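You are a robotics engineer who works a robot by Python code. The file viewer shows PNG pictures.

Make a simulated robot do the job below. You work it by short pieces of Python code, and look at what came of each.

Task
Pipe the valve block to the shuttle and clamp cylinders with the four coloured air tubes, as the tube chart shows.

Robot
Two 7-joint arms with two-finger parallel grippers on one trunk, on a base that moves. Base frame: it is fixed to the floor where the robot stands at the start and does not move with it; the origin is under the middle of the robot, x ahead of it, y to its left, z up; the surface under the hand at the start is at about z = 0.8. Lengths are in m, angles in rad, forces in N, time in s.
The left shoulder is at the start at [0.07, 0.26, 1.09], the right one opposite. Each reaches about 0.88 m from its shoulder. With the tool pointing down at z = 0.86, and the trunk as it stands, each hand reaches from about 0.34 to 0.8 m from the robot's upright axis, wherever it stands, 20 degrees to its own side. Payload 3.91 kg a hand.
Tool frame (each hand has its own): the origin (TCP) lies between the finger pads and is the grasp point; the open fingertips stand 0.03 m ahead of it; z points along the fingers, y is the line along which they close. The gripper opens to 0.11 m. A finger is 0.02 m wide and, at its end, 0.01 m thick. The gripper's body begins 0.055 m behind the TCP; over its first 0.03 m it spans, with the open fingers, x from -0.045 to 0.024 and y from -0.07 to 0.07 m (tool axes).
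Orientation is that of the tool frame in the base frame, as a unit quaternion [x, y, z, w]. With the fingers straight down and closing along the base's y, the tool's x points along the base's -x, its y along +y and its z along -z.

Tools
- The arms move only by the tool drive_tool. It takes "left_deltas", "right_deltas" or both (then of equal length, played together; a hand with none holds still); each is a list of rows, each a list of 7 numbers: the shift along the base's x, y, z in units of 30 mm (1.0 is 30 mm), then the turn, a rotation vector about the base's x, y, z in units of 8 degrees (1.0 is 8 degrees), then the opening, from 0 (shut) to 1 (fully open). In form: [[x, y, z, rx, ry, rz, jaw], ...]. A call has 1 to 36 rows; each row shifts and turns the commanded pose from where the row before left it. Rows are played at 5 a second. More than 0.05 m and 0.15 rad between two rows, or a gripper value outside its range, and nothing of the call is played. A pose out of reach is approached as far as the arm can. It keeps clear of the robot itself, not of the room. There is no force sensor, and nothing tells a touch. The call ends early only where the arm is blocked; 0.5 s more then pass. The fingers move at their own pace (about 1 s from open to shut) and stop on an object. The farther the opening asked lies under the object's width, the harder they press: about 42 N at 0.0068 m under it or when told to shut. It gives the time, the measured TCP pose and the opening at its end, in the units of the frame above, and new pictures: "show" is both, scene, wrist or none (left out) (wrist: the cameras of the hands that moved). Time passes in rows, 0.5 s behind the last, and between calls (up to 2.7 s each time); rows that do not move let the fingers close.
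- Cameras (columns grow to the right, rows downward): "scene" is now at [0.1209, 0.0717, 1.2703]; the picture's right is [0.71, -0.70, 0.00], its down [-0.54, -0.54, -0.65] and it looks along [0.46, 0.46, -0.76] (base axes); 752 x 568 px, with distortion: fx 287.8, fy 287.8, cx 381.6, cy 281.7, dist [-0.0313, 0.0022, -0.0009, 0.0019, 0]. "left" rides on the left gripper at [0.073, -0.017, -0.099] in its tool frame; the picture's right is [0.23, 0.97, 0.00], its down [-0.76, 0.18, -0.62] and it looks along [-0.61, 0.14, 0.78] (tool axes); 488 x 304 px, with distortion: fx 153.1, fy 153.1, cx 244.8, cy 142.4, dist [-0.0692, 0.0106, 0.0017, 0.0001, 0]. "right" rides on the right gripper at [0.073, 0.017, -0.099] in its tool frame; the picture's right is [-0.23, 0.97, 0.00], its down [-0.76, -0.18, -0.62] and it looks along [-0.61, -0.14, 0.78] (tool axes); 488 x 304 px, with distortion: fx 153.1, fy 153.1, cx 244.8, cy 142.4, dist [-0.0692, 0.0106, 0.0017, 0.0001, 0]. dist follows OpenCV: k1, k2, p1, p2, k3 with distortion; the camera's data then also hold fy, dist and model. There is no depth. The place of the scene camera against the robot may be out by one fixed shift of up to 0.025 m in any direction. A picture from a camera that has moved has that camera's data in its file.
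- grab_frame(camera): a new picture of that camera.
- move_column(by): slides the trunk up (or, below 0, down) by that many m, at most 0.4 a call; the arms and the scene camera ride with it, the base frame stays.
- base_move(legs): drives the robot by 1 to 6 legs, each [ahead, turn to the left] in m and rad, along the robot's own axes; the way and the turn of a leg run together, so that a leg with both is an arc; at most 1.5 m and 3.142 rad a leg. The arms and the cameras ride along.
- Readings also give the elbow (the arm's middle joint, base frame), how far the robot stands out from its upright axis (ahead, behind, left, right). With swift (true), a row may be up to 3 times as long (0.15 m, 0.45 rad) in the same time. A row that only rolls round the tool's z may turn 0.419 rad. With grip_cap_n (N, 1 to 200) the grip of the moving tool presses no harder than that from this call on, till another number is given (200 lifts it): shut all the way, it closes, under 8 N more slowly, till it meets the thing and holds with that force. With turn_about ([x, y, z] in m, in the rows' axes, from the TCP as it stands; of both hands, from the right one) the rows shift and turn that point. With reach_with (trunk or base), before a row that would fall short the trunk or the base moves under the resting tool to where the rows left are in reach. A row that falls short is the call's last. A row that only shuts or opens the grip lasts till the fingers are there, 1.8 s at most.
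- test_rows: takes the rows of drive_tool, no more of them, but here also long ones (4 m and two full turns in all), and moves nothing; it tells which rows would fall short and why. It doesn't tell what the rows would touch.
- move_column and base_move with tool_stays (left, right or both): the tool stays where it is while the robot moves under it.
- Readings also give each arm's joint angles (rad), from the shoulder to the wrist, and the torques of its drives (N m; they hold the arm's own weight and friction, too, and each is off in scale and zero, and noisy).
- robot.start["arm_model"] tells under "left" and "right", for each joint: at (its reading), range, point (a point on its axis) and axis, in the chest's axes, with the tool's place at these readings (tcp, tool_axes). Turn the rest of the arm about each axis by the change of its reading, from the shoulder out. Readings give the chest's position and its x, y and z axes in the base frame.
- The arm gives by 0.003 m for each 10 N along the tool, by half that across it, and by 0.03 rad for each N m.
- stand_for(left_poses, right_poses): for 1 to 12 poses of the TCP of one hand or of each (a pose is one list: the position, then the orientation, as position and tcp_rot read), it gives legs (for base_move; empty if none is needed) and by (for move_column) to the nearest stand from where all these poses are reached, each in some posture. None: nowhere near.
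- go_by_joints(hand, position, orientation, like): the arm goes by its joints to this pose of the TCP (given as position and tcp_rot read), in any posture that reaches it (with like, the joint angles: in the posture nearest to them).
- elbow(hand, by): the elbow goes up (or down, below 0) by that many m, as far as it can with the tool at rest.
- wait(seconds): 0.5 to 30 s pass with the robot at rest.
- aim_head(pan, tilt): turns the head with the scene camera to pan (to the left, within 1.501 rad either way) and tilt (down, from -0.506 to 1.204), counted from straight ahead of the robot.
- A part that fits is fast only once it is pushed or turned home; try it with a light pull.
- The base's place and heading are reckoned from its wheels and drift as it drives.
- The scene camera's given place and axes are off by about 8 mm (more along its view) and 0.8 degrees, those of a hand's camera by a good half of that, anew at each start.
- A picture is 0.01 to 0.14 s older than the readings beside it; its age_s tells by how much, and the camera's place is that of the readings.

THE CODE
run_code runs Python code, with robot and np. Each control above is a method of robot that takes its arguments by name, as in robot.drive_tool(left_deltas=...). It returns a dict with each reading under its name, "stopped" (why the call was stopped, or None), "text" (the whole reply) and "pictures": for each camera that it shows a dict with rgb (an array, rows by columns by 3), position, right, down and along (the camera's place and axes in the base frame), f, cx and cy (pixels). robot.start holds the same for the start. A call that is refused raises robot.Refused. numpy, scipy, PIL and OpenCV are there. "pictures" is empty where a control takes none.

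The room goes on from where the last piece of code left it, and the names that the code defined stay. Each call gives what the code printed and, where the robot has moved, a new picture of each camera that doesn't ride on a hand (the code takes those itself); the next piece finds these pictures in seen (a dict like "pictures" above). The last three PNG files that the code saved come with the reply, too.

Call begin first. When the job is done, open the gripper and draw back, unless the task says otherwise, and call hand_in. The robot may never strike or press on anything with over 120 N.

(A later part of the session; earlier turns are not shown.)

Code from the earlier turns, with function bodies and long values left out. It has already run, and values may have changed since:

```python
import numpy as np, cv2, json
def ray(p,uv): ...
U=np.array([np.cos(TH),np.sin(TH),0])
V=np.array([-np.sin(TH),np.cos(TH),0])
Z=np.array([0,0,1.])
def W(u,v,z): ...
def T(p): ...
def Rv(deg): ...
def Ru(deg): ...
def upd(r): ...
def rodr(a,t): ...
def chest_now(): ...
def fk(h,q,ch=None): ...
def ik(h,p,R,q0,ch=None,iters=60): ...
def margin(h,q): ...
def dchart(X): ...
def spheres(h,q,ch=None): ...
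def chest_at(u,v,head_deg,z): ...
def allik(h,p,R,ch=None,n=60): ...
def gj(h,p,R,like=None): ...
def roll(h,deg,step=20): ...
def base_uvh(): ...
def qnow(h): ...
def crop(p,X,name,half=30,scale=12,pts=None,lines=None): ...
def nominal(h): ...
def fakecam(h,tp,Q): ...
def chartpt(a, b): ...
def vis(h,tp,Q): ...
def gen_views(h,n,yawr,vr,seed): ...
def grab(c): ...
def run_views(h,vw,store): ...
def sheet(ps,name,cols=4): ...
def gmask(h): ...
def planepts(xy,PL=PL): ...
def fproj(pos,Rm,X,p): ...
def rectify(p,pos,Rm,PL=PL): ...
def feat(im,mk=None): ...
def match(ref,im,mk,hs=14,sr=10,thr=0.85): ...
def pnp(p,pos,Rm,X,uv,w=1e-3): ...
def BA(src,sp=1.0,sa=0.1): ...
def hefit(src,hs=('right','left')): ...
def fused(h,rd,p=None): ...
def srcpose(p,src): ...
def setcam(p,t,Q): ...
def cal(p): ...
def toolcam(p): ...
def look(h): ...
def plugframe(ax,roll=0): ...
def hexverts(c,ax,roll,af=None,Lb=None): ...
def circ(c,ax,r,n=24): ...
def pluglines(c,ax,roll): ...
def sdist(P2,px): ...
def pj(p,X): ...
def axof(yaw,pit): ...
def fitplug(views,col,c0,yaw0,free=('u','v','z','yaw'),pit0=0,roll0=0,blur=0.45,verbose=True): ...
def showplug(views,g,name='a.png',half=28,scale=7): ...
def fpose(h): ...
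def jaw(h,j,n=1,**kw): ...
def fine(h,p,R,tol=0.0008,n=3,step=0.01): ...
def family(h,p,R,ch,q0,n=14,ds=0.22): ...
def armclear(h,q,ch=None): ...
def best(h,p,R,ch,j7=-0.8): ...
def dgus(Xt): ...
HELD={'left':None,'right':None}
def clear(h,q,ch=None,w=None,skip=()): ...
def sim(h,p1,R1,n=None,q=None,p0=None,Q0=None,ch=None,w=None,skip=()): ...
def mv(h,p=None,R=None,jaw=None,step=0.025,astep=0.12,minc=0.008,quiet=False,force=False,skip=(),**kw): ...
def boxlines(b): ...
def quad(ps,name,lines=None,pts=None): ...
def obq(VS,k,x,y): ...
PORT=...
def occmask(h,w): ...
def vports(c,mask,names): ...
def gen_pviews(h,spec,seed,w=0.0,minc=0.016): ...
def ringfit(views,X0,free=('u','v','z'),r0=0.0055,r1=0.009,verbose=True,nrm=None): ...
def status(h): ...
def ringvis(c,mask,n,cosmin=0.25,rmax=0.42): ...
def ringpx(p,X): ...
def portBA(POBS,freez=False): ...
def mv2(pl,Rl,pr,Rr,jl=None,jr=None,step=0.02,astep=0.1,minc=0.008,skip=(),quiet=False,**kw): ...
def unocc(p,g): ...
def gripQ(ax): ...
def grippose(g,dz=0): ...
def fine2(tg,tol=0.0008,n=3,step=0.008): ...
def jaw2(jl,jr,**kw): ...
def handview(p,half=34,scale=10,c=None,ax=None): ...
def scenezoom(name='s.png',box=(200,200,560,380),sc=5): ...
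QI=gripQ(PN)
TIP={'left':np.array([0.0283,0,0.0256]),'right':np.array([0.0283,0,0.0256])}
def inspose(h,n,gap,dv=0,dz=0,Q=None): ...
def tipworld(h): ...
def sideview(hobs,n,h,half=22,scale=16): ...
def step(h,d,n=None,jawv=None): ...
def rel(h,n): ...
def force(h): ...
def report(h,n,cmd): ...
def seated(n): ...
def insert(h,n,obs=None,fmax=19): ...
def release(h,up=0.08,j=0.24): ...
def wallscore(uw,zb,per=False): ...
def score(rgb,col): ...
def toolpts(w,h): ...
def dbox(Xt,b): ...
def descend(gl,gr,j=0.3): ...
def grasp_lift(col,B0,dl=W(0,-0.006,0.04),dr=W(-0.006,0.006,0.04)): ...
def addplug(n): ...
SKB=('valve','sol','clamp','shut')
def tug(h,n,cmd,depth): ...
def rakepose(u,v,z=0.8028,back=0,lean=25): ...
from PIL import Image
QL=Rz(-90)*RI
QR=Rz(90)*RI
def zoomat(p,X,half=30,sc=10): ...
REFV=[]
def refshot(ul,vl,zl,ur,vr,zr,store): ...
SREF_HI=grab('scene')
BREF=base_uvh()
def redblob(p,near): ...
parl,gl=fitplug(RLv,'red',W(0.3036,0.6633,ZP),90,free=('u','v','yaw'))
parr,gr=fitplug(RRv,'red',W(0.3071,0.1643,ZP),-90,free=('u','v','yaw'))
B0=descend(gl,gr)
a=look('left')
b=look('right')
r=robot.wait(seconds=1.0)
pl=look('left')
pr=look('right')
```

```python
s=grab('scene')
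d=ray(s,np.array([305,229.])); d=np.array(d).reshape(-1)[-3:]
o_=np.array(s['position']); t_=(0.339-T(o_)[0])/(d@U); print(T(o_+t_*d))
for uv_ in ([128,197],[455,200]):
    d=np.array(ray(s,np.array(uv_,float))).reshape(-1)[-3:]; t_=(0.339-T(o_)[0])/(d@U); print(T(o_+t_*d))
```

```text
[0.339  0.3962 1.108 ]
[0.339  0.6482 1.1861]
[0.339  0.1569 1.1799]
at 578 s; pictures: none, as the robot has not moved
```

```python
mv2(W(0.34,0.62,1.235),QL,W(0.34,0.142,1.235),QR,step=0.025)
r=robot.base_move(legs=[[0.335,0.008]]); upd(r)
print(r['stopped'],base_uvh()); status('left'); status('right')
```

```text
err [ 1.9 -1.8  1.4] sim 0.203 finger-chart left uvz [0.3419 0.6182 1.2364] q [ 2.44  0.82 -2.23  2.12 -1.31  0.48  1.15] clear 0.208 finger-chart | chart 0.247 body w 0.0144 cz 1.3356
  err [-1.4 -2.2  0.7] sim 0.202 finger-chart right uvz [0.3386 0.1398 1.2357] q [ 2.23  0.33 -1.87  2.09 -1.19  0.51  1.76] clear 0.209 finger-chart | chart 0.247 body w 0.0145 cz 1.3356
None (np.float64(0.2446450007643171), np.float64(0.262954204379826), np.float64(0.01738055098076552))
left uvz [0.6724 0.6237 1.2361] q [ 2.44  0.82 -2.24  2.11 -1.31  0.48  1.15] clear 0.204 finger-chart | chart 0.245 body w 0.0144 cz 1.336
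right uvz [0.6741 0.1468 1.2365] q [ 2.23  0.33 -1.87  2.09 -1.19  0.51  1.76] clear 0.203 body-wall | chart 0.244 body w 0.0145 cz 1.336
at 582 s; pictures: scene
```

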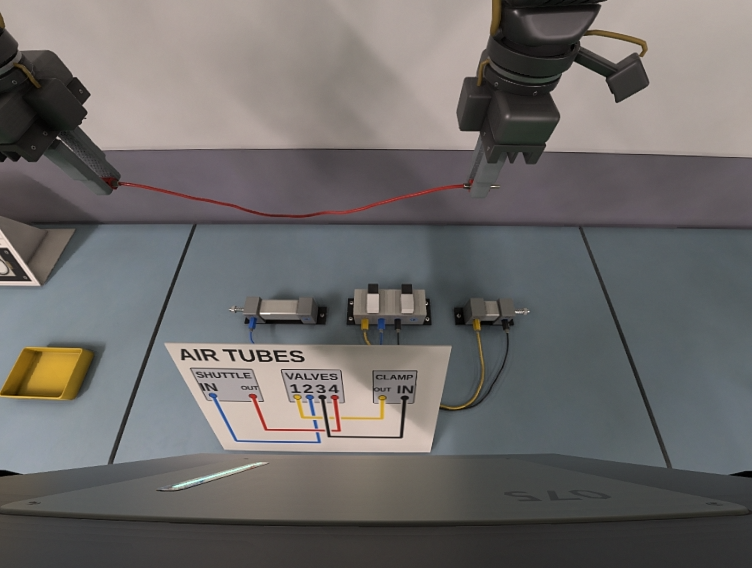

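```python
def rectp(p,u0,u1,v0,v1,z,res=0.0005):
    us=np.arange(u1,u0,-res); vs=np.arange(v1,v0,-res)
    UU,VV=np.meshgrid(us,vs,indexing='ij')
    P=UU[...,None]*U+VV[...,None]*V+z*Z
    uv=np.array(pj(p,P.reshape(-1,3))).reshape(len(us),len(vs),-1)[...,:2].astype(np.float32)
    return cv2.remap(p['rgb'],uv[...,0],uv[...,1],cv2.INTER_CUBIC)
s=grab('scene')
for nm,(v0,v1) in dict(clamp=(-0.1,0.1),valve=(0.13,0.36),shut=(0.38,0.66)).items():
    A=rectp(SREF_HI,0.60,0.73,v0,v1,0.85); B=rectp(s,0.59,0.74,v0-0.01,v1+0.01,0.85)
    m=cv2.matchTemplate(B,A,cv2.TM_CCOEFF_NORMED); _,mx,_,loc=cv2.minMaxLoc(m)
    print(nm,round(mx,3),'du',(20-loc[1])*0.5,'dv',(20-loc[0])*0.5)
mv2(W(0.72,0.58,1.12),QL,W(0.72,0.12,1.12),QR,step=0.025)
```

```text
clamp 0.952 du 0.5 dv 0.0
valve 0.983 du 0.5 dv 0.5
shut 0.972 du -1.0 dv 0.0
  err [ 1.4 -0.3 -0.4] sim 0.157 j5-wall left uvz [0.7214 0.5797 1.1196] q [ 2.08  0.7  -2.19  2.   -1.17  0.24  1.2 ] clear 0.155 j5-wall | chart 0.177 body w 0.0144 cz 1.3352
  err [-0.1 -1.7 -1. ] sim 0.157 j5-wall right uvz [0.7199 0.1183 1.119 ] q [ 2.    0.35 -2.03  1.99 -1.14  0.24  1.61] clear 0.157 j5-wall | chart 0.178 body w 0.0145 cz 1.3352
at 584 s; pictures: scene
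```

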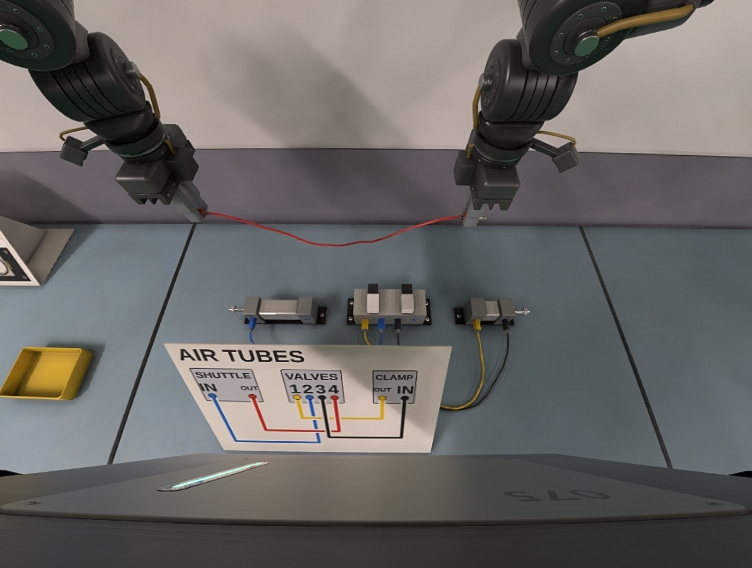

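```python
mv2(W(0.72,0.50,1.09),QI,W(0.72,0.15,1.09),QI,step=0.015,astep=0.08)
mv2(W(0.63,0.475,1.08),QI,W(0.63,0.16,1.08),QI,step=0.015)
pl=look('left'); pr=look('right')
Image.fromarray(np.vstack([np.array(Image.fromarray(p_['rgb']).resize((976,608),Image.LANCZOS)) for p_ in (pl,pr)])).save('a.png')
```

```text
err [ 0.4  0.  -1.6] sim 0.107 cam-wall left uvz [0.7204 0.5    1.0884] q [ 2.02  0.5  -2.21  2.01 -1.04  0.18 -0.13] clear 0.107 cam-wall | chart 0.194 body w 0.0144 cz 1.3356
  err [ 1.1 -0.5  1.3] sim 0.107 cam-wall right uvz [0.7211 0.1495 1.0913] q [ 1.99  0.23 -2.14  1.94 -1.    0.22  0.11] clear 0.107 cam-wall | chart 0.195 body w 0.0145 cz 1.3356
  err [-0.9  0.8  3. ] sim 0.098 plug-chart left uvz [0.6291 0.4758 1.083 ] q [ 2.02  0.47 -2.17  2.35 -1.02  0.02  0.18] clear 0.097 plug-chart | chart 0.116 body w 0.0144 cz 1.3352
  err [-2.4 -0.2  0.3] sim 0.098 plug-chart right uvz [0.6276 0.1598 1.0803] q [ 1.99  0.18 -2.09  2.26 -0.98  0.06  0.41] clear 0.097 plug-chart | chart 0.114 body w 0.0145 cz 1.3352
at 591 s; pictures: scene, a.png
```

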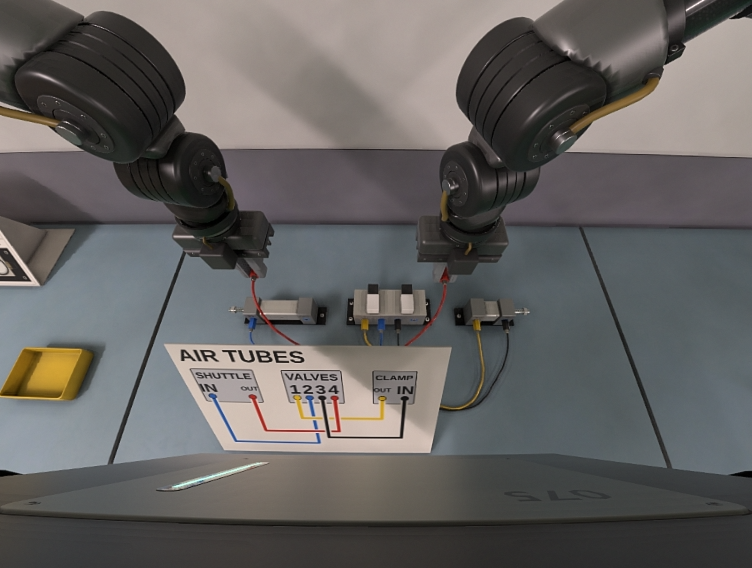

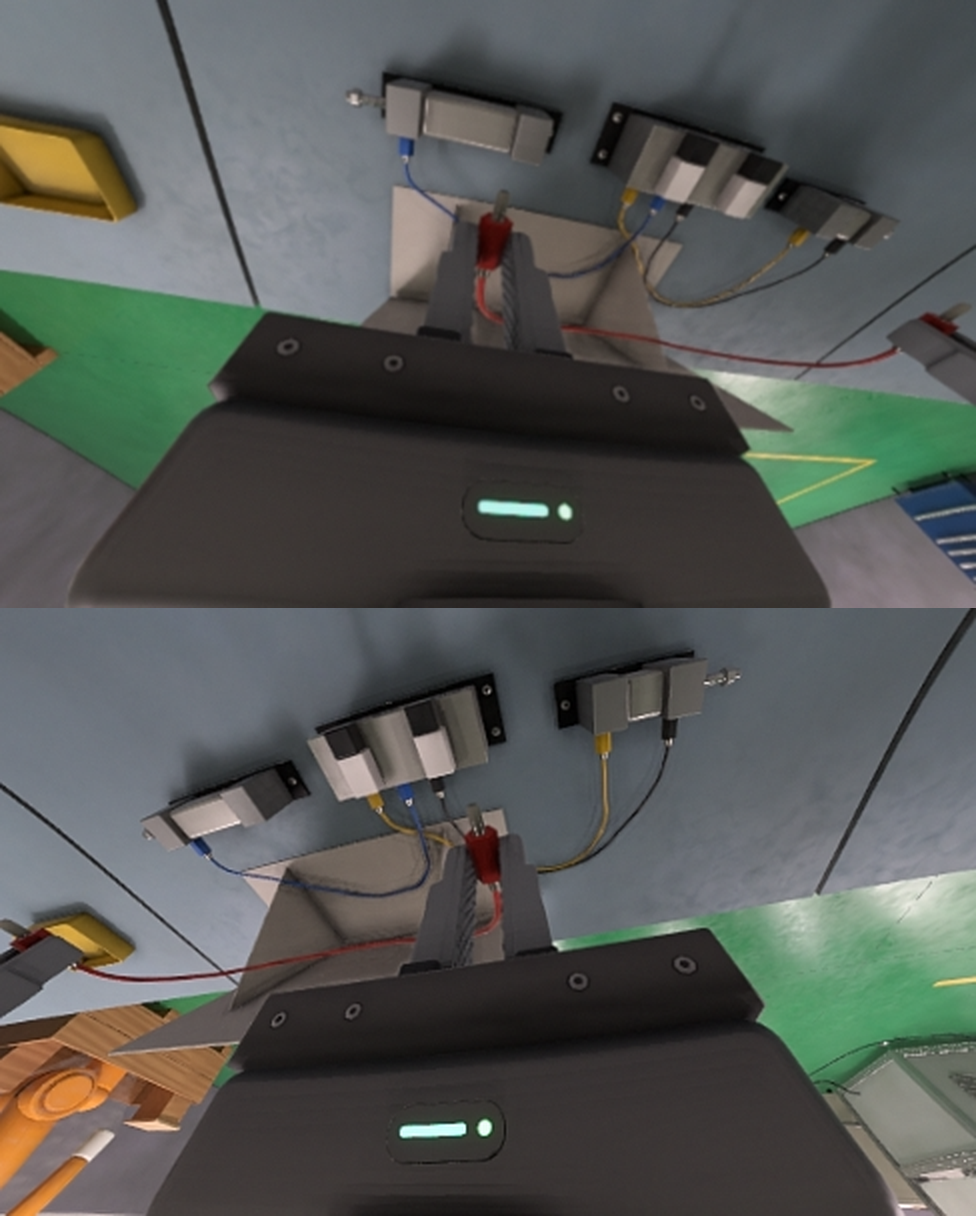

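```python
NEWV=[]
mv2(W(0.615,0.46,1.0),QI,W(0.615,0.17,1.0),QI,step=0.015,skip=SKB)
refshot(0.615,0.4355,0.96,0.615,0.1865,0.96,NEWV)
def shiftest(A_,B_,box,z,res=0.00025,m=0.006):
    u0,u1,v0,v1=box
    A=rectp(A_,u0,u1,v0,v1,z,res); B=rectp(B_,u0-m,u1+m,v0-m,v1+m,z,res)
    f=lambda im: cv2.GaussianBlur(np.log(im.astype(np.float32).mean(2)+10),(0,0),1.5)-cv2.GaussianBlur(np.log(im.astype(np.float32).mean(2)+10),(0,0),12)
    M=cv2.matchTemplate(f(B),f(A),cv2.TM_CCOEFF_NORMED); _,mx,_,loc=cv2.minMaxLoc(M)
    k=int(round(m/res))
    return round(mx,3),(k-loc[1])*res*1000,(k-loc[0])*res*1000
FE={'valve R bolts':((0.625,0.70,0.135,0.162),0.808),'valve L bolts':((0.625,0.70,0.328,0.352),0.808),'clamp bolt':((0.625,0.675,0.062,0.09),0.808),
    'sol R':((0.622,0.70,0.18,0.23),0.894),'sol L':((0.622,0.70,0.26,0.31),0.894),'SO cap':((0.615,0.68,0.405,0.465),0.872),'SI cap':((0.615,0.68,0.53,0.59),0.872),'valve top R':((0.617,0.70,0.15,0.188),0.872),'plugs V':((0.595,0.622,0.25,0.315),0.8427)}
def compare(R_,N_):
    for h,names in (('left',['valve L bolts','SO cap','SI cap','plugs V']),('right',['valve R bolts','clamp bolt','sol R','sol L','valve top R','plugs V'])):
        for n_ in names:
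            print(h,n_,shiftest(R_[h],N_[h],*FE[n_]))
compare(REFV[1],NEWV[0])
Image.fromarray(np.vstack([np.hstack([r_['left']['rgb'],r_['right']['rgb']]) for r_ in (REFV[1],NEWV[0])])).resize((1464,912),Image.LANCZOS).save('a.png')
```

```text
err [-0.4 -1.1 -0.3] sim 0.047 body-chart left uvz [0.6146 0.4589 0.9997] q [ 1.77  0.39 -2.18  2.3  -1.04 -0.2   0.21] clear 0.046 body-chart | chart 0.062 body w 0.0144 cz 1.3331
  err [ 0.6 -1.  -1.3] sim 0.047 body-chart right uvz [0.6156 0.169  0.9987] q [ 1.79  0.12 -2.17  2.2  -0.97 -0.14  0.41] clear 0.047 body-chart | chart 0.062 body w 0.0145 cz 1.3331
  err [ 0.5 -0.8  0.2] sim 0.044 body-chart left uvz [0.6155 0.4347 0.9602] q [ 1.65  0.32 -2.19  2.2  -1.02 -0.27  0.19] clear 0.050 body-chart | chart 0.062 body w 0.0144 cz 1.3376
  err [-0.2  1.7  0. ] sim 0.044 body-chart right uvz [0.6148 0.1882 0.96  ] q [ 1.69  0.04 -2.22  2.09 -0.95 -0.19  0.39] clear 0.029 plug-sol | chart 0.062 body w 0.0145 cz 1.3376
left valve L bolts (0.946, -0.75, 0.75)
left SO cap (0.955, -0.25, 0.5)
left SI cap (0.963, -1.0, 0.0)
left plugs V (0.907, -0.75, 0.5)
right valve R bolts (0.965, 0.5, 0.25)
right clamp bolt (0.948, 1.0, 0.0)
right sol R (0.951, 0.5, 0.25)
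right sol L (0.936, 0.0, 0.5)
right valve top R (0.97, 0.75, 0.25)
right plugs V (0.935, -0.5, 0.25)
at 594 s; pictures: scene, a.png
```

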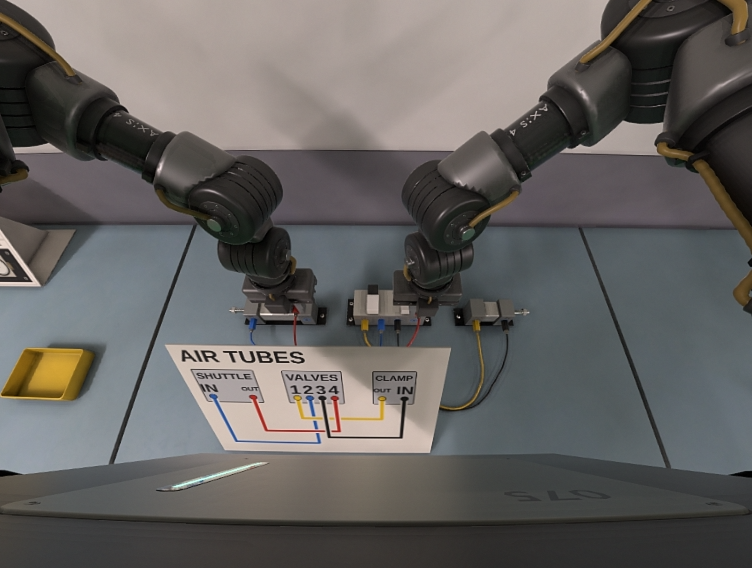

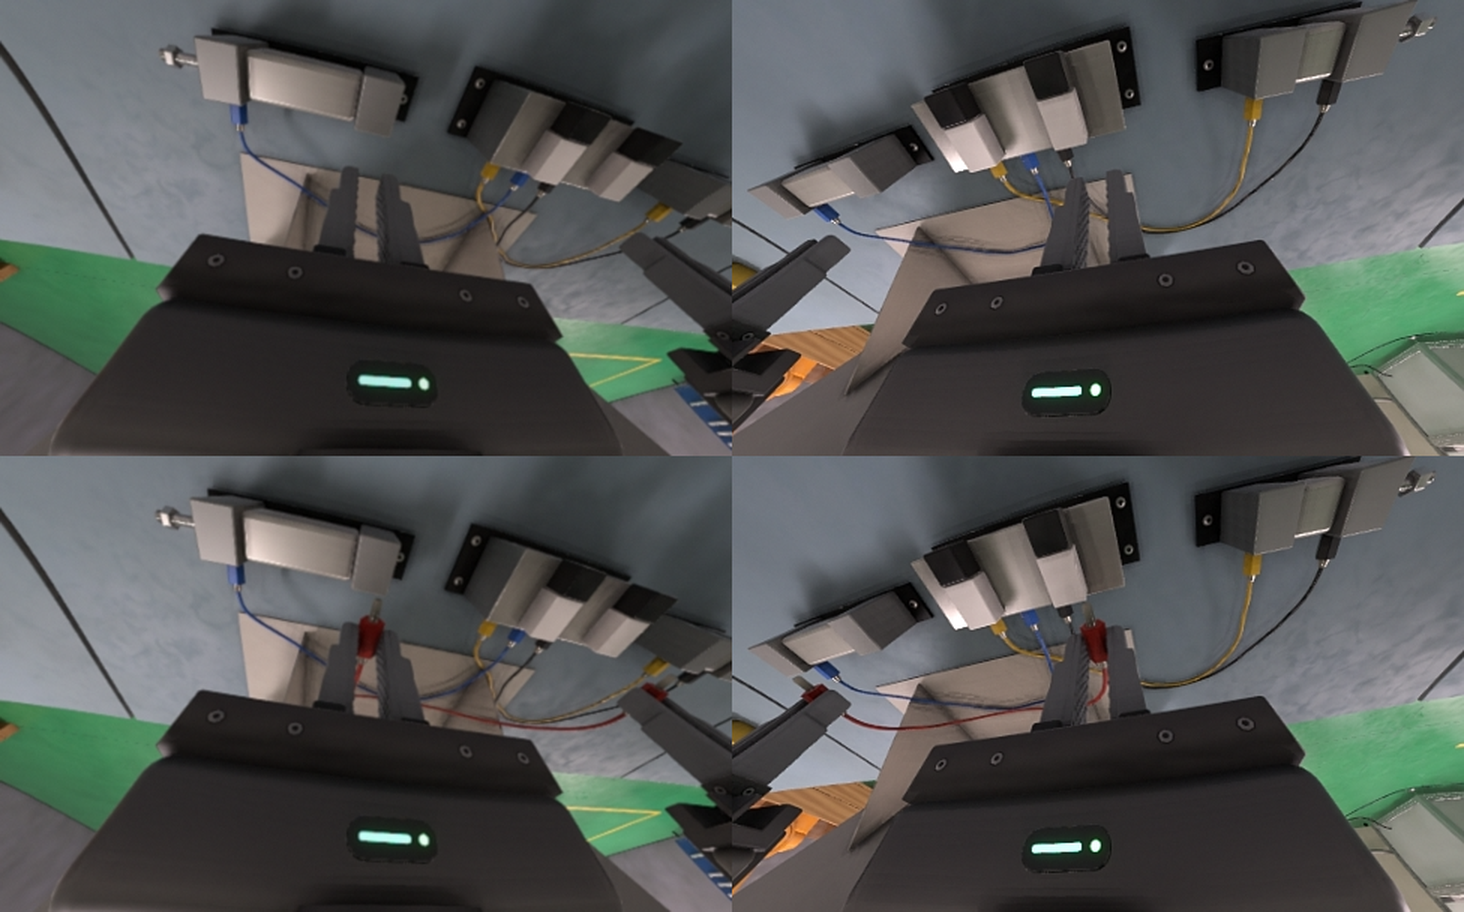

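```python
mv2(W(0.597,0.4355,0.94),QI,W(0.597,0.1865,0.94),QI,step=0.01,skip=SKB)
refshot(0.590,0.4355,0.905,0.590,0.1865,0.905,NEWV)
compare(REFV[2],NEWV[1])
refshot(0.588,0.4355,0.872,0.588,0.1865,0.872,NEWV)
compare(REFV[3],NEWV[2])
Image.fromarray(np.vstack([np.hstack([r_['left']['rgb'],r_['right']['rgb']]) for r_ in (REFV[3],NEWV[2])])).resize((1464,912),Image.LANCZOS).save('a.png')
```

```text
err [-1.  -0.4 -0.3] sim 0.026 body-chart left uvz [0.596  0.4351 0.9397] q [ 1.59  0.31 -2.22  2.21 -1.02 -0.35  0.21] clear 0.026 body-chart | chart 0.046 wrist w 0.0144 cz 1.3376
  err [-0.7  1.   2.3] sim 0.026 body-chart right uvz [0.5963 0.1875 0.9423] q [ 1.64  0.03 -2.24  2.11 -0.95 -0.26  0.41] clear 0.016 plug-sol | chart 0.047 wrist w 0.0145 cz 1.3376
  err [ 1.6  0.7 -0.4] sim 0.026 body-chart left uvz [0.5916 0.4362 0.9046] q [ 1.49  0.32 -2.2   2.16 -1.05 -0.4   0.17] clear 0.006 plug-shut | chart 0.038 j6 w 0.0144 cz 1.331
  err [ 2.8 -1.9 -2.1] sim 0.024 body-chart right uvz [0.5928 0.1846 0.9029] q [ 1.54  0.04 -2.24  2.06 -0.97 -0.32  0.38] clear 0.005 plug-valve | chart 0.034 j6 w 0.0145 cz 1.331
left valve L bolts (0.916, -0.75, 1.0)
left SO cap (0.977, -0.75, 0.5)
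left SI cap (0.927, 0.75, 0.5)
left plugs V (0.936, -0.5, 0.75)
right valve R bolts (0.92, 0.0, 1.5)
right clamp bolt (0.863, 0.25, 1.5)
right sol R (0.786, 1.5, 0.75)
right sol L (0.774, -0.25, 0.0)
right valve top R (0.89, 1.25, 1.0)
right plugs V (0.925, -1.0, 0.75)
  err [-0.5  1.3  1.8] sim 0.028 j6-chart left uvz [0.5875 0.4368 0.8738] q [ 1.42  0.33 -2.21  2.09 -1.01 -0.46  0.11] clear 0.008 plug-shut | chart 0.030 j6 w 0.0144 cz 1.3311
  err [-0.9  0.2 -0.7] sim 0.013 finger-plugV3 right uvz [0.5871 0.1867 0.8713] q [ 1.43  0.06 -2.22  1.99 -1.   -0.39  0.3 ] clear 0.010 plug-valve | chart 0.024 j6 w 0.0145 cz 1.3311
left valve L bolts (0.92, -0.75, 0.25)
left SO cap (0.903, -1.25, 0.0)
left SI cap (0.968, -1.75, -0.25)
left plugs V (0.95, -1.0, 0.0)
right valve R bolts (0.874, -0.75, 1.0)
right clamp bolt (0.912, 0.0, 0.75)
right sol R (0.91, -0.75, -0.25)
right sol L (0.941, -0.5, -0.5)
right valve top R (0.902, -1.0, 0.25)
right plugs V (0.958, 0.0, -0.5)
at 598 s; pictures: scene, a.png
```

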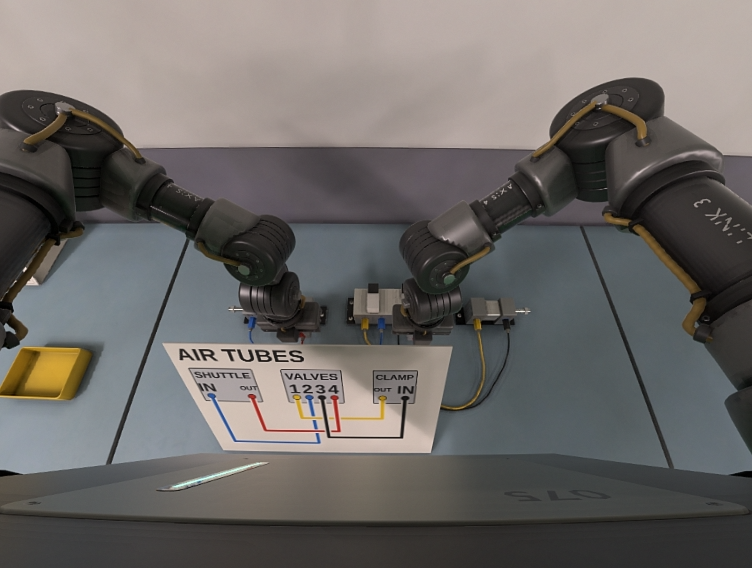

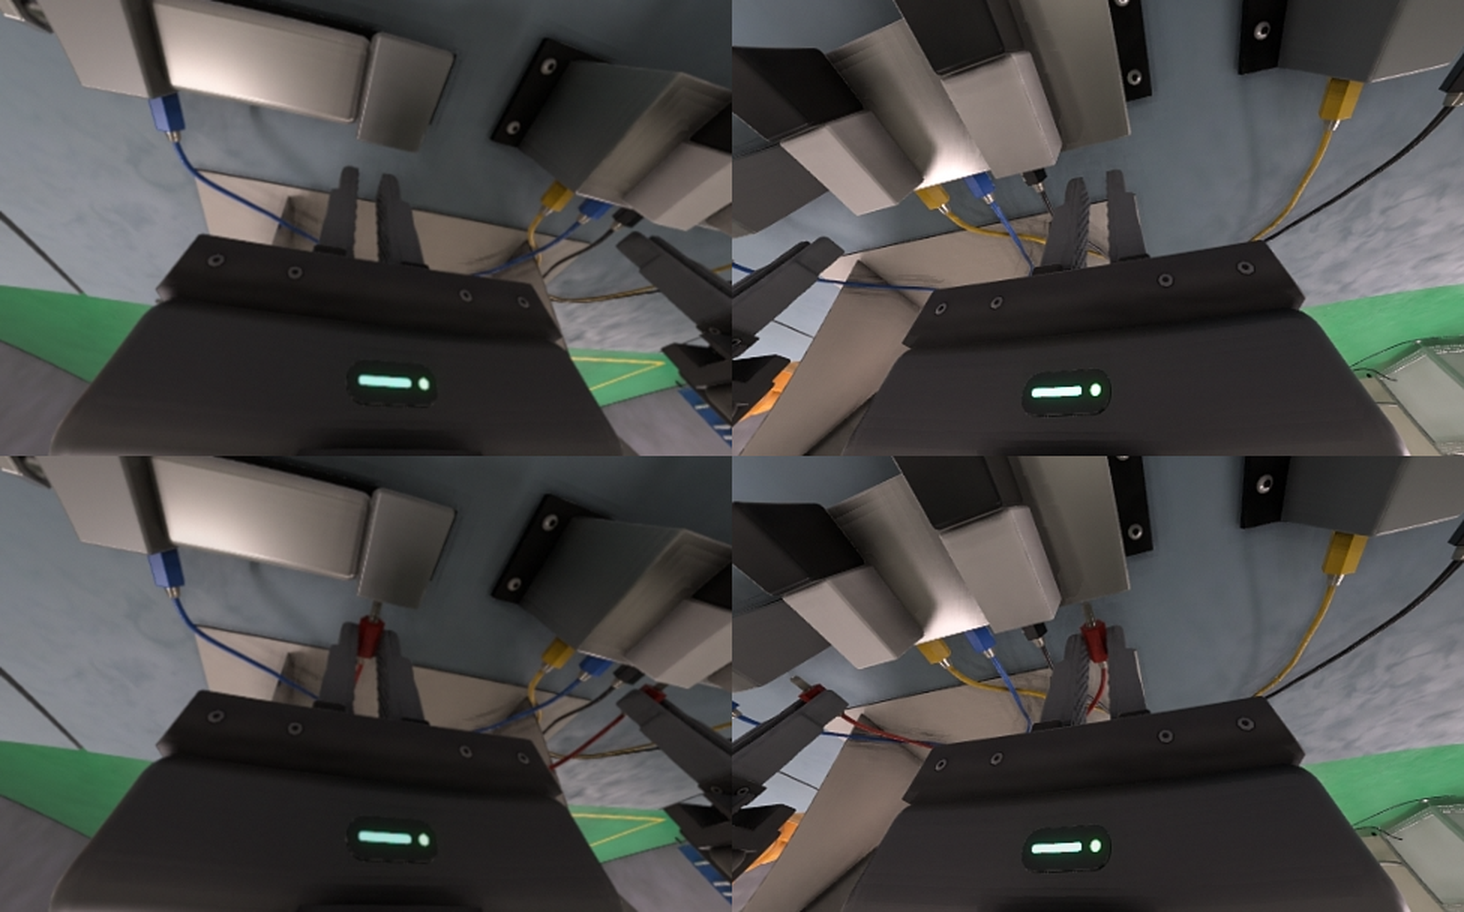

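```python
PORT0={k:v.copy() for k,v in PORT.items()}
PORT['SO']=PORT['SO']-0.0008*U+0.0004*V
PORT['V4']=PORT['V4']-0.0001*U+0.0004*V
p,Q=inspose('right','V4',0.008); mv('right',p,Q,step=0.008,skip=SKB); fine2(dict(right=(p,Q)),n=3)
Image.fromarray(np.hstack([np.asarray(handview(look(h))).astype(np.uint8) for h in ('left','right')])).save('hv.png')
ok,cmd,dep=insert('right','V4'); print(ok,cmd,dep)
```

```text
err mm [ 0.5 -0.3  0.1] deg 0.21 simclear 0.011 finger-plugV3 right uvz [0.5911 0.1864 0.8679] q [ 1.43  0.06 -2.22  1.97 -1.01 -0.38  0.29] clear 0.007 plug-valve | chart 0.028 j6 w 0.0145 cz 1.3311
  fine right [0.5898 0.186  0.8681] err [-0.8 -0.7  0.3] [-0.13 -0.   -0.09]
cmd -2.5 tip [-1.6 -0.6  0.6] rot [-0.15 -0.04 -0.11] w 0.0145 F [0. 0. 0.] Fax 0.0
cmd 0.5 tip [ 0.3 -0.4  0.2] rot [-0.24  0.   -0.13] w 0.0145 F [0.3 0.6 0.5] Fax 0.5
cmd 3.5 tip [ 2.6 -1.8  1.1] rot [-0.35  0.1  -0.24] w 0.0145 F [3.1 2.8 0.2] Fax 2.8
cmd 6.5 tip [ 4.8 -1.2  1.5] rot [-0.3   0.13 -0.25] w 0.0145 F [3.7 2.8 0.6] Fax 3.5
cmd 9.5 tip [ 6.5 -1.1  0.5] rot [-0.32  0.26 -0.17] w 0.0145 F [5.4 3.4 0.1] Fax 4.8
cmd 12.5 tip [ 8.2 -0.3  0.2] rot [-0.32  0.44 -0.23] w 0.0145 F [ 9.2  3.8 -1.3] Fax 8.0
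cmd 15.5 tip [9.5 0.3 0.3] rot [-0.3   0.74 -0.05] w 0.0145 F [13.3  4.2 -4.2] Fax 11.8
cmd 18.5 tip [12.1  0.2  0.4] rot [-0.37  0.7  -0.01] w 0.0145 F [13.2  4.1 -0.9] Fax 12.3
cmd 21.5 tip [12.7 -0.5  0.4] rot [-0.37  0.98  0.04] w 0.0145 F [17.1  4.3 -1.6] Fax 15.9
cmd 24.5 tip [12.8 -0.6  0.2] rot [-0.4   1.28  0.12] w 0.0145 F [23.2  5.  -4.9] Fax 21.6
True 24.5 12.75994939321802
at 607 s; pictures: scene, hv.png
```

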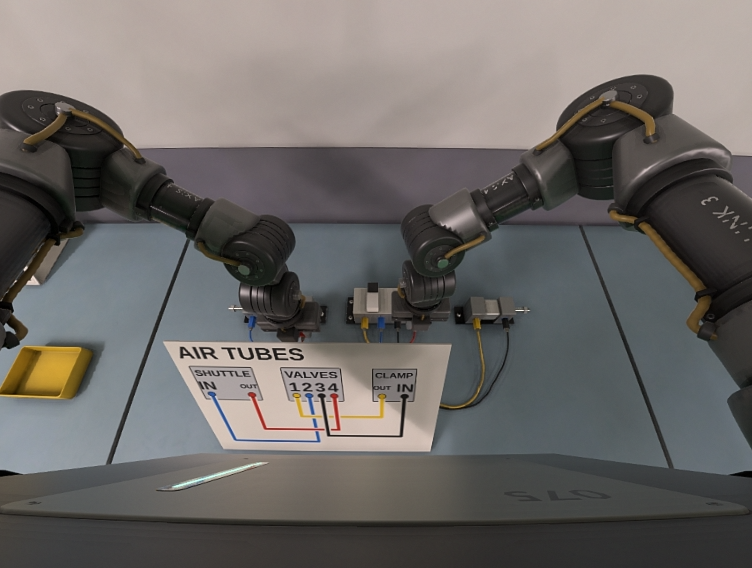

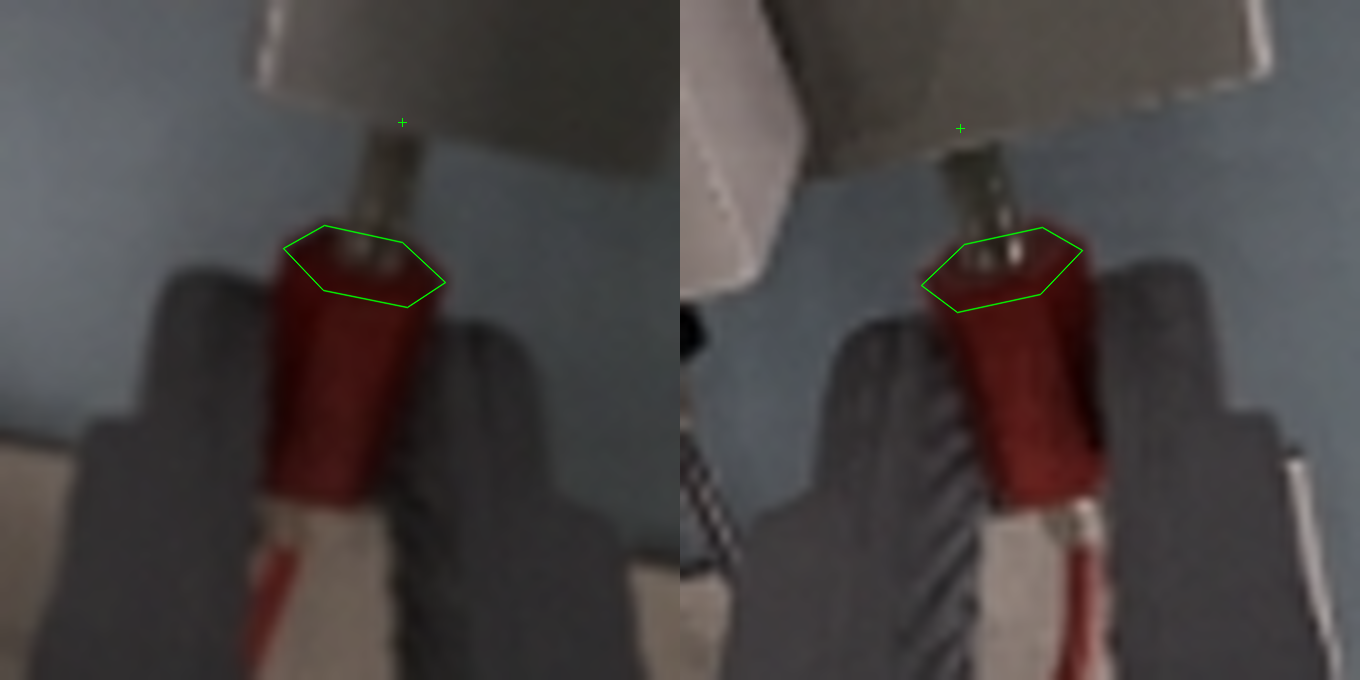

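```python
cmd=tug('right','V4',cmd,dep); release('right'); addplug('V4')
p,Q=inspose('left','SO',0.008); mv('left',p,Q,step=0.008,skip=SKB); fine2(dict(left=(p,Q)),n=3)
pl=look('left'); pr=look('right')
Image.fromarray(np.vstack([np.array(Image.fromarray(p_['rgb']).resize((976,608),Image.LANCZOS)) for p_ in (pl,pr)])).save('a.png')
```

```text
cmd 13.8 tip [12.9 -0.2  1. ] rot [-0.33  0.23 -0.08] w 0.0145 F [4.7 3.1 0.9] Fax 4.6
cmd 11.0 tip [13.1 -1.   0.6] rot [-0.31 -0.08 -0.2 ] w 0.0145 F [-1.1  4.3  0.2] Fax -1.3
cmd 22.8 tip [14.  -0.2  0.5] rot [-0.46  0.93  0.04] w 0.0145 F [18.9  6.1 -2.2] Fax 17.4
cmd 15.3 tip [13.6 -0.4  1. ] rot [-0.31  0.35  0.  ] w 0.0145 F [6.6 2.8 0. ] Fax 6.3
right width 0.0263
  err mm [-2.2  1.  -0.3] deg 0.00 simclear 0.020 finger-plugV3 right uvz [0.612  0.1884 0.949 ] q [ 1.61  0.09 -2.11  2.09 -1.08 -0.22  0.37] clear 0.022 finger-sol | chart 0.061 wrist w 0.0263 cz 1.3301
  err mm [ 0.1  0.5 -0.8] deg 0.36 simclear 0.028 j6-chart left uvz [0.5883 0.4361 0.8672] q [ 1.41  0.32 -2.22  2.08 -1.01 -0.45  0.1 ] clear 0.008 plug-shut | chart 0.031 j6 w 0.0144 cz 1.3301
  fine left [0.5879 0.4356 0.869 ] err [-0.3 -0.1  1. ] [-0.24  0.13  0.39]
at 618 s; pictures: scene, a.png
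```

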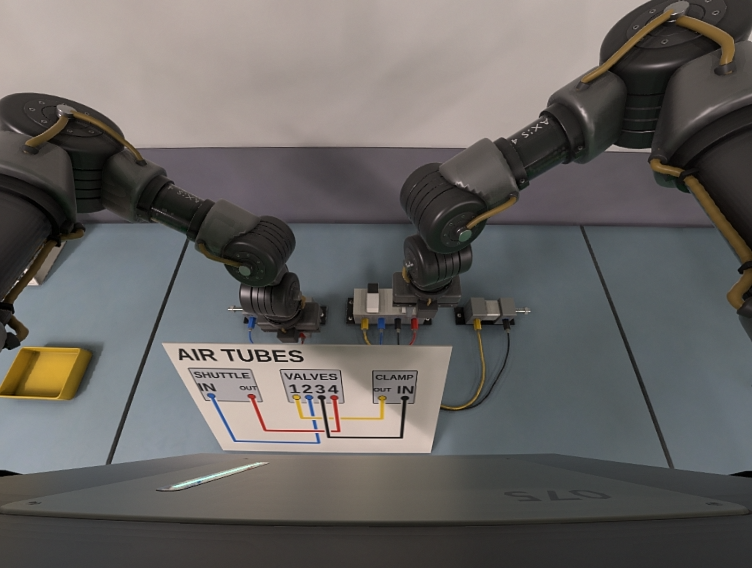

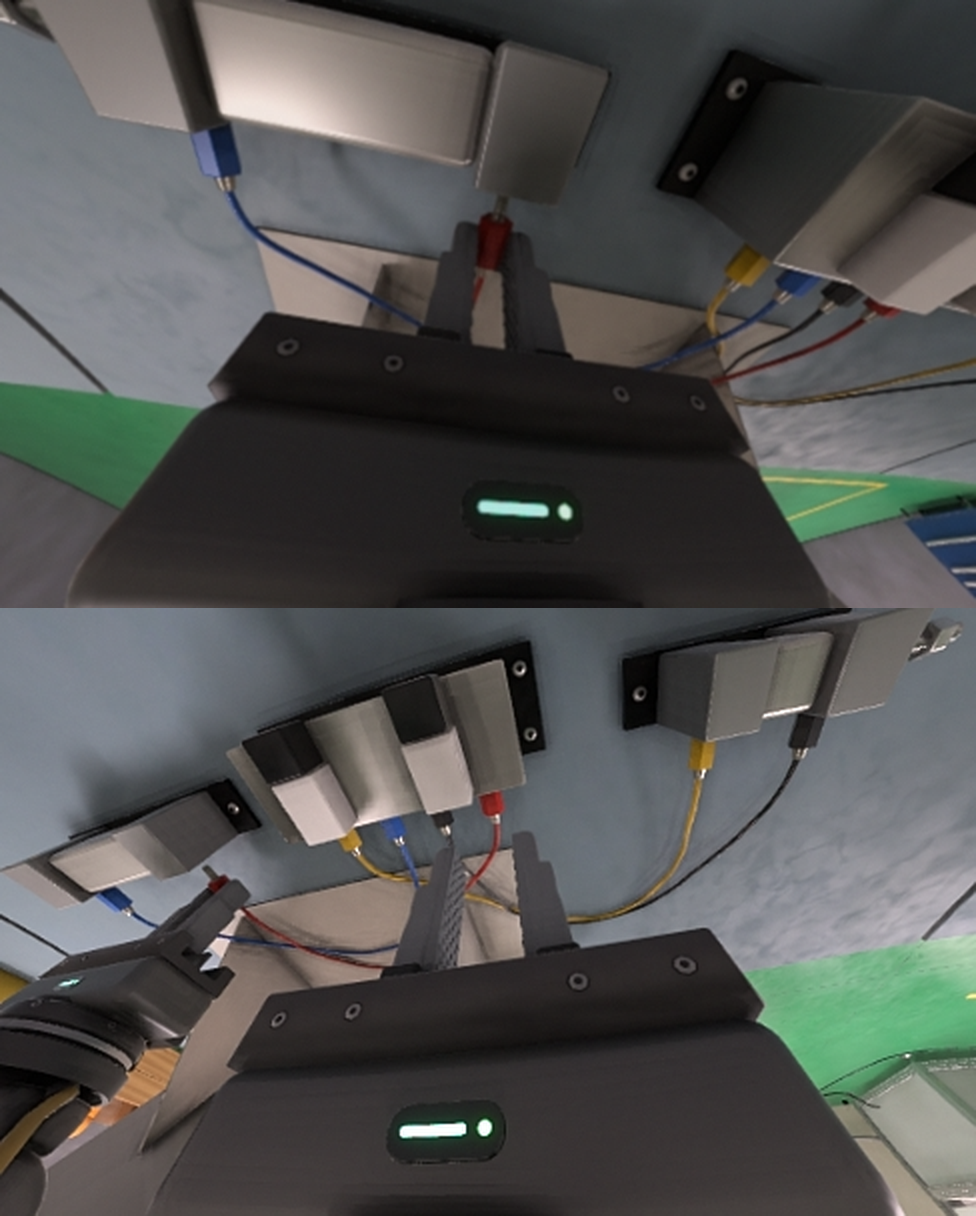

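```python
ok,cmd,dep=insert('left','SO'); print(ok,cmd,dep)
```

```text
cmd -2.5 tip [-1.7  1.1  0.6] rot [-0.17  0.11  0.42] w 0.0144 F [0. 0. 0.] Fax 0.0
cmd 0.5 tip [ 0.2 -0.1 -0.1] rot [-0.2   0.16  0.39] w 0.0144 F [0.6 0.5 1.1] Fax 0.6
cmd 3.5 tip [3.4 0.  0.2] rot [0.16 0.3  0.18] w 0.0144 F [ 3.7  1.5 -4.8] Fax 2.5
cmd 6.5 tip [ 5.5 -0.   0. ] rot [0.14 0.46 0.1 ] w 0.0144 F [3.2 3.2 1.6] Fax 3.1
cmd 9.5 tip [8.2 0.6 0.4] rot [0.1  0.64 0.09] w 0.0144 F [ 6.9  3.2 -1.5] Fax 5.5
cmd 12.5 tip [ 8.2  0.4 -0.1] rot [0.22 0.79 0.18] w 0.0144 F [10.9  0.8 -6.1] Fax 8.2
cmd 15.5 tip [11.8 -0.2  1.2] rot [0.12 0.78 0.11] w 0.0144 F [10.1  3.1 -3.7] Fax 8.3
cmd 18.5 tip [12.1 -0.4  0.6] rot [0.16 0.99 0.12] w 0.0144 F [14.2  2.7 -9.8] Fax 10.7
cmd 21.5 tip [12.3  0.5  1.5] rot [0.08 1.26 0.12] w 0.0144 F [16.7  3.7 -3.7] Fax 13.2
cmd 24.5 tip [12.7 -0.2  0.5] rot [0.1  1.78 0.02] w 0.0144 F [ 25.4   3.4 -12.7] Fax 19.9
True 24.5 12.709779611790744
at 625 s; pictures: scene
```

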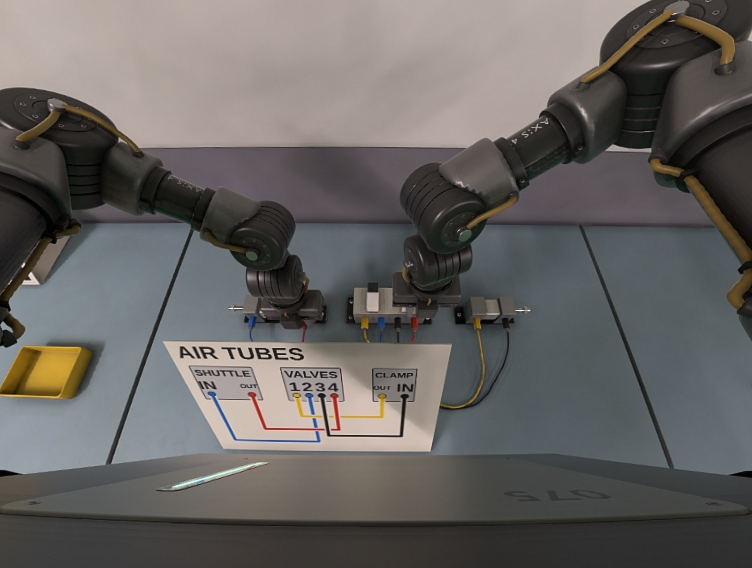

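```python
cmd=tug('left','SO',cmd,dep); release('left'); addplug('SO')
print(HELD)
mv2(W(0.645,0.47,0.99),QI,W(0.645,0.17,0.99),QI,0.0,0.0)
mv2(W(0.645,0.45,0.99),QL,W(0.645,0.18,0.99),QR,0.0,0.0)
mv2(W(0.639,0.42,0.945),QL,W(0.641,0.19,0.952),QR,0.0,0.0)
FL3=look('left'); FR3=look('right')
print(T(FL3['position']),T(FR3['position']))
Image.fromarray(np.vstack([np.array(Image.fromarray(p_['rgb']).resize((976,608),Image.LANCZOS)) for p_ in (FL3,FR3)])).save('a.png')
Image.fromarray(np.hstack([zoomat(FL3,PORT['SO'],40,8),zoomat(FR3,(PORT['V3']+PORT['V2'])/2-0.01*U-0.01*V,40,8)])).save('b.png')
```

```text
cmd 13.7 tip [13.8  0.   0.2] rot [0.13 0.57 0.1 ] w 0.0144 F [ 5.1  3.9 -0.1] Fax 4.8
cmd 10.9 tip [13.6  0.5 -0.2] rot [0.1  0.15 0.25] w 0.0144 F [-0.4  3.8  2.4] Fax 0.2
cmd 22.7 tip [13.   0.7 -0.7] rot [-0.06  1.54  0.05] w 0.0144 F [20.1  6.3 -4.2] Fax 16.3
cmd 15.2 tip [12.7 -0.1  0.1] rot [-0.07  0.93  0.17] w 0.0144 F [ 8.3  2.4 -1.1] Fax 7.1
left width 0.0266
  err mm [ 1.9 -0.4  0.7] deg 0.11 simclear 0.042 body-chart left uvz [0.6142 0.4371 0.9502] q [ 1.62  0.35 -2.13  2.2  -1.09 -0.27  0.2 ] clear 0.044 body-chart | chart 0.061 body w 0.0266 cz 1.3279
{'left': None, 'right': None}
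  err [-1.1 -1.3 -0.8] sim 0.054 body-chart left uvz [0.6439 0.4687 0.9892] q [ 1.72  0.47 -2.11  2.19 -1.1  -0.16  0.08] clear 0.073 body-chart | chart 0.089 body w 0.0 cz 1.3279
  err [-1.1 -4.3 -1.6] sim 0.032 finger-sol right uvz [0.6439 0.1657 0.9884] q [ 1.71  0.19 -2.07  2.1  -1.09 -0.11  0.29] clear 0.063 finger-sol | chart 0.089 body w 0.0 cz 1.3279
  err [-0.9  1.9  2.3] sim 0.059 body-chart left uvz [0.6441 0.4519 0.9923] q [ 1.68  0.43 -2.04  2.18 -1.16 -0.16  1.68] clear 0.072 body-chart | chart 0.045 body w 0.0 cz 1.3313
  err [0.6 2.2 1. ] sim 0.058 body-chart right uvz [0.6456 0.1822 0.991 ] q [ 1.64  0.18 -1.97  2.06 -1.19 -0.11  1.86] clear 0.064 finger-sol | chart 0.047 body w 0.0 cz 1.3313
  err [ 0.3  0.4 -1.5] sim 0.042 finger-shut left uvz [0.6393 0.4204 0.9435] q [ 1.56  0.34 -2.06  2.08 -1.14 -0.25  1.67] clear 0.041 finger-shut | chart 0.045 body w 0.0 cz 1.3314
  err [ 1.1 -0.3 -1.3] sim 0.024 finger-sol right uvz [0.6421 0.1897 0.9507] q [ 1.56  0.15 -2.    1.99 -1.17 -0.19  1.82] clear 0.025 finger-sol | chart 0.044 body w 0.0 cz 1.3314
[0.6223 0.4965 1.0472] [0.6213 0.1116 1.0536]
at 639 s; pictures: scene, a.png, b.png
```

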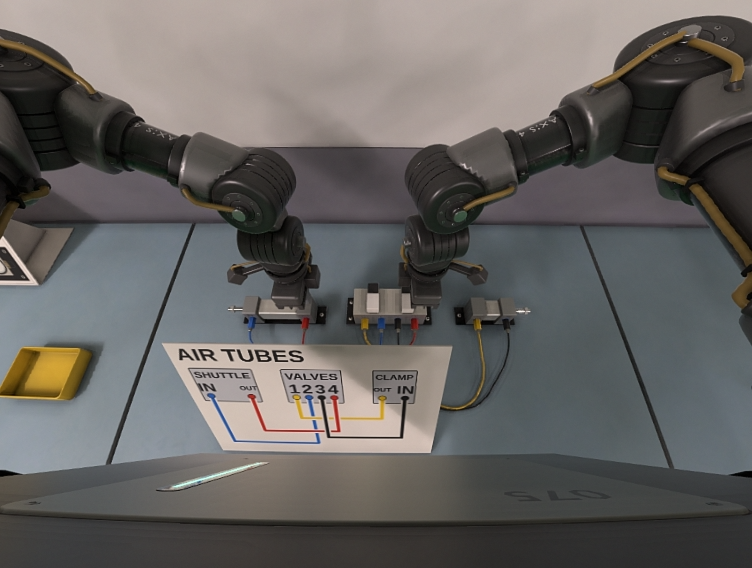

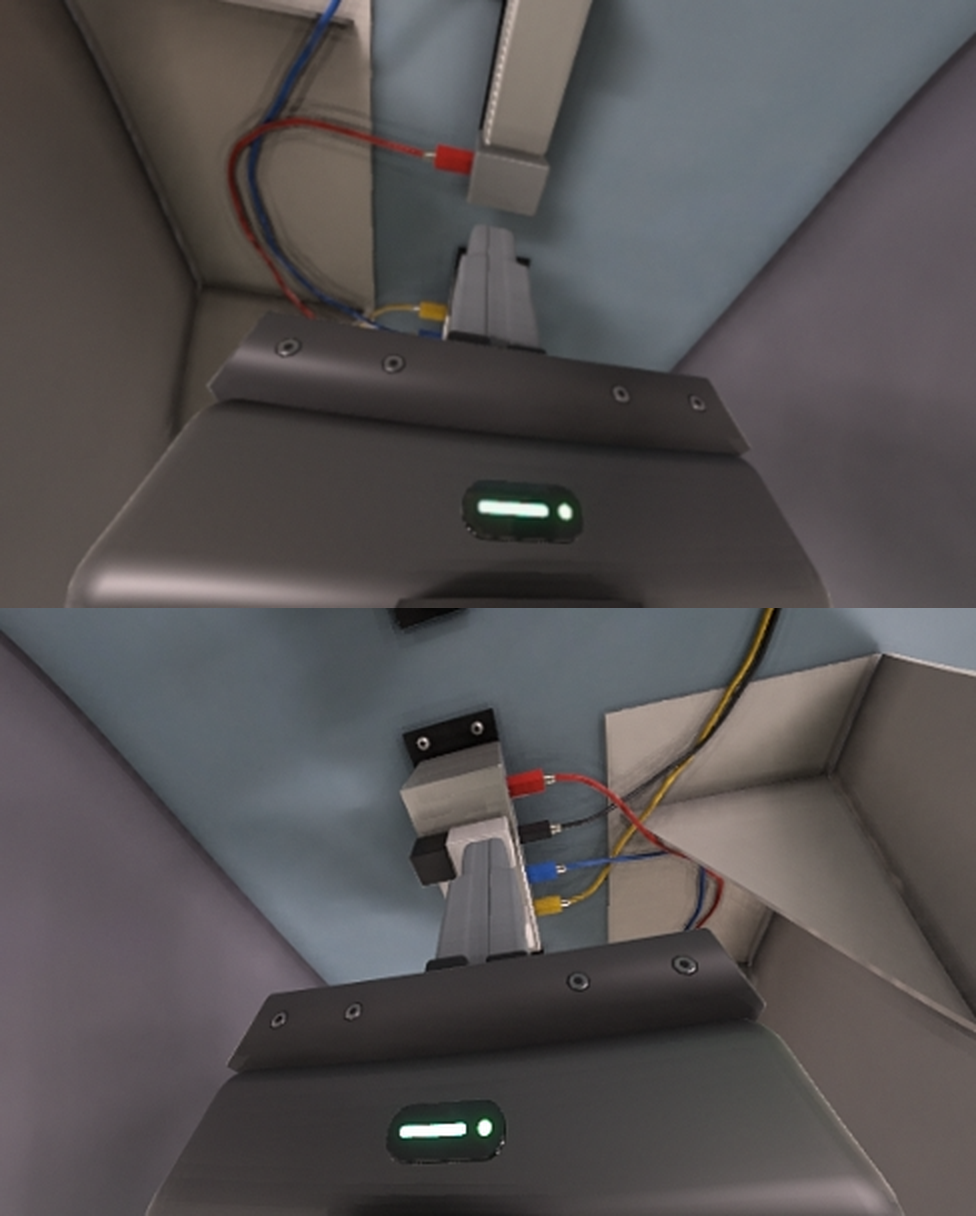

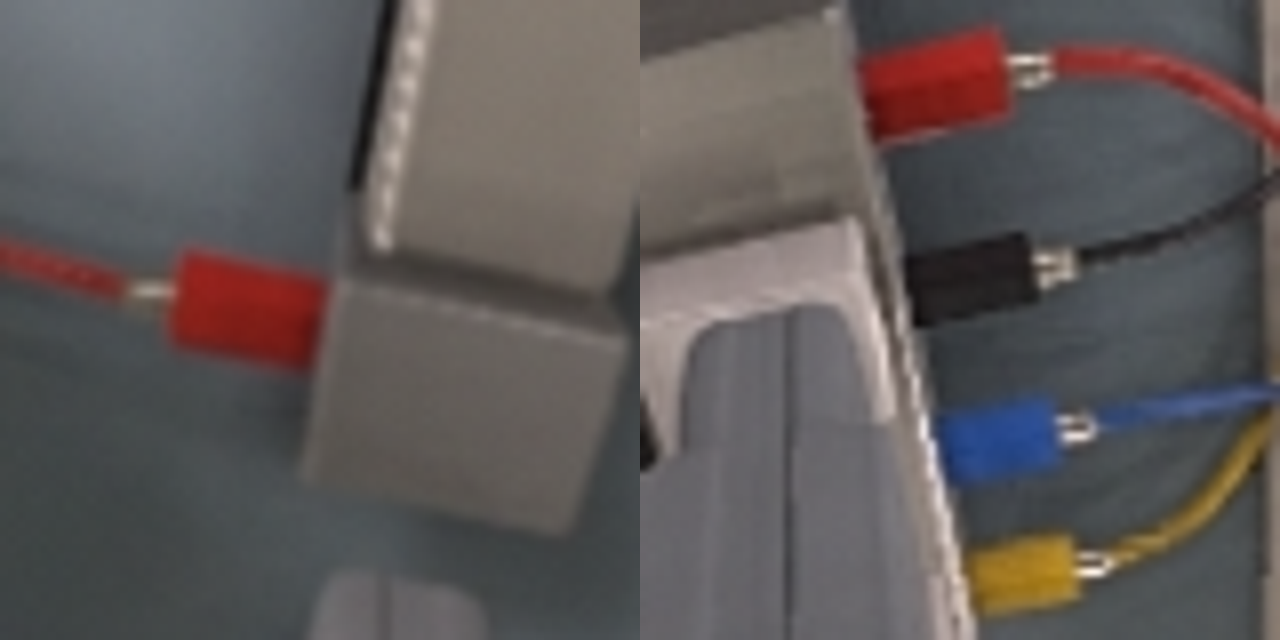

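```python
mv2(W(0.639,0.47,0.965),QL,W(0.643,0.12,0.965),QR,0.0,0.0,quiet=True)
mv2(W(0.639,0.53,0.95),QL,W(0.644,0.03,0.95),QR,0.0,0.0,quiet=True)
FL4=look('left'); FR4=look('right')
Image.fromarray(np.hstack([zoomat(FL4,PORT['SI'],30,7),zoomat(FR4,PORT['CI'],30,7),zoomat(FR4,PORT['CO'],30,7)])).save('b.png')
mv2(W(0.68,0.58,1.08),QL,W(0.68,0.04,1.08),QR,0.0,0.0,quiet=True)
mv2(W(0.70,0.64,1.21),QL,W(0.70,-0.05,1.21),QR,1.0,1.0)
r=robot.wait(seconds=3); upd(r)
scenezoom('s.png',(150,270,560,470),3)
```

```text
err [ 0.3 -2.6 -0.9] sim 0.100 finger-chart left uvz [0.7003 0.6374 1.2091] q [ 2.33  0.84 -2.22  2.01 -1.32  0.41  1.04] clear 0.162 body-wall | chart 0.235 body w 0.1096 cz 1.3373
  err [0.3 0.1 0.6] sim 0.146 body-chart right uvz [ 0.7003 -0.0499  1.2106] q [ 2.28  0.78 -2.11  2.1  -1.31  0.41  1.26] clear 0.163 body-wall | chart 0.298 body w 0.1099 cz 1.3373
at 649 s; pictures: scene, b.png, s.png
```

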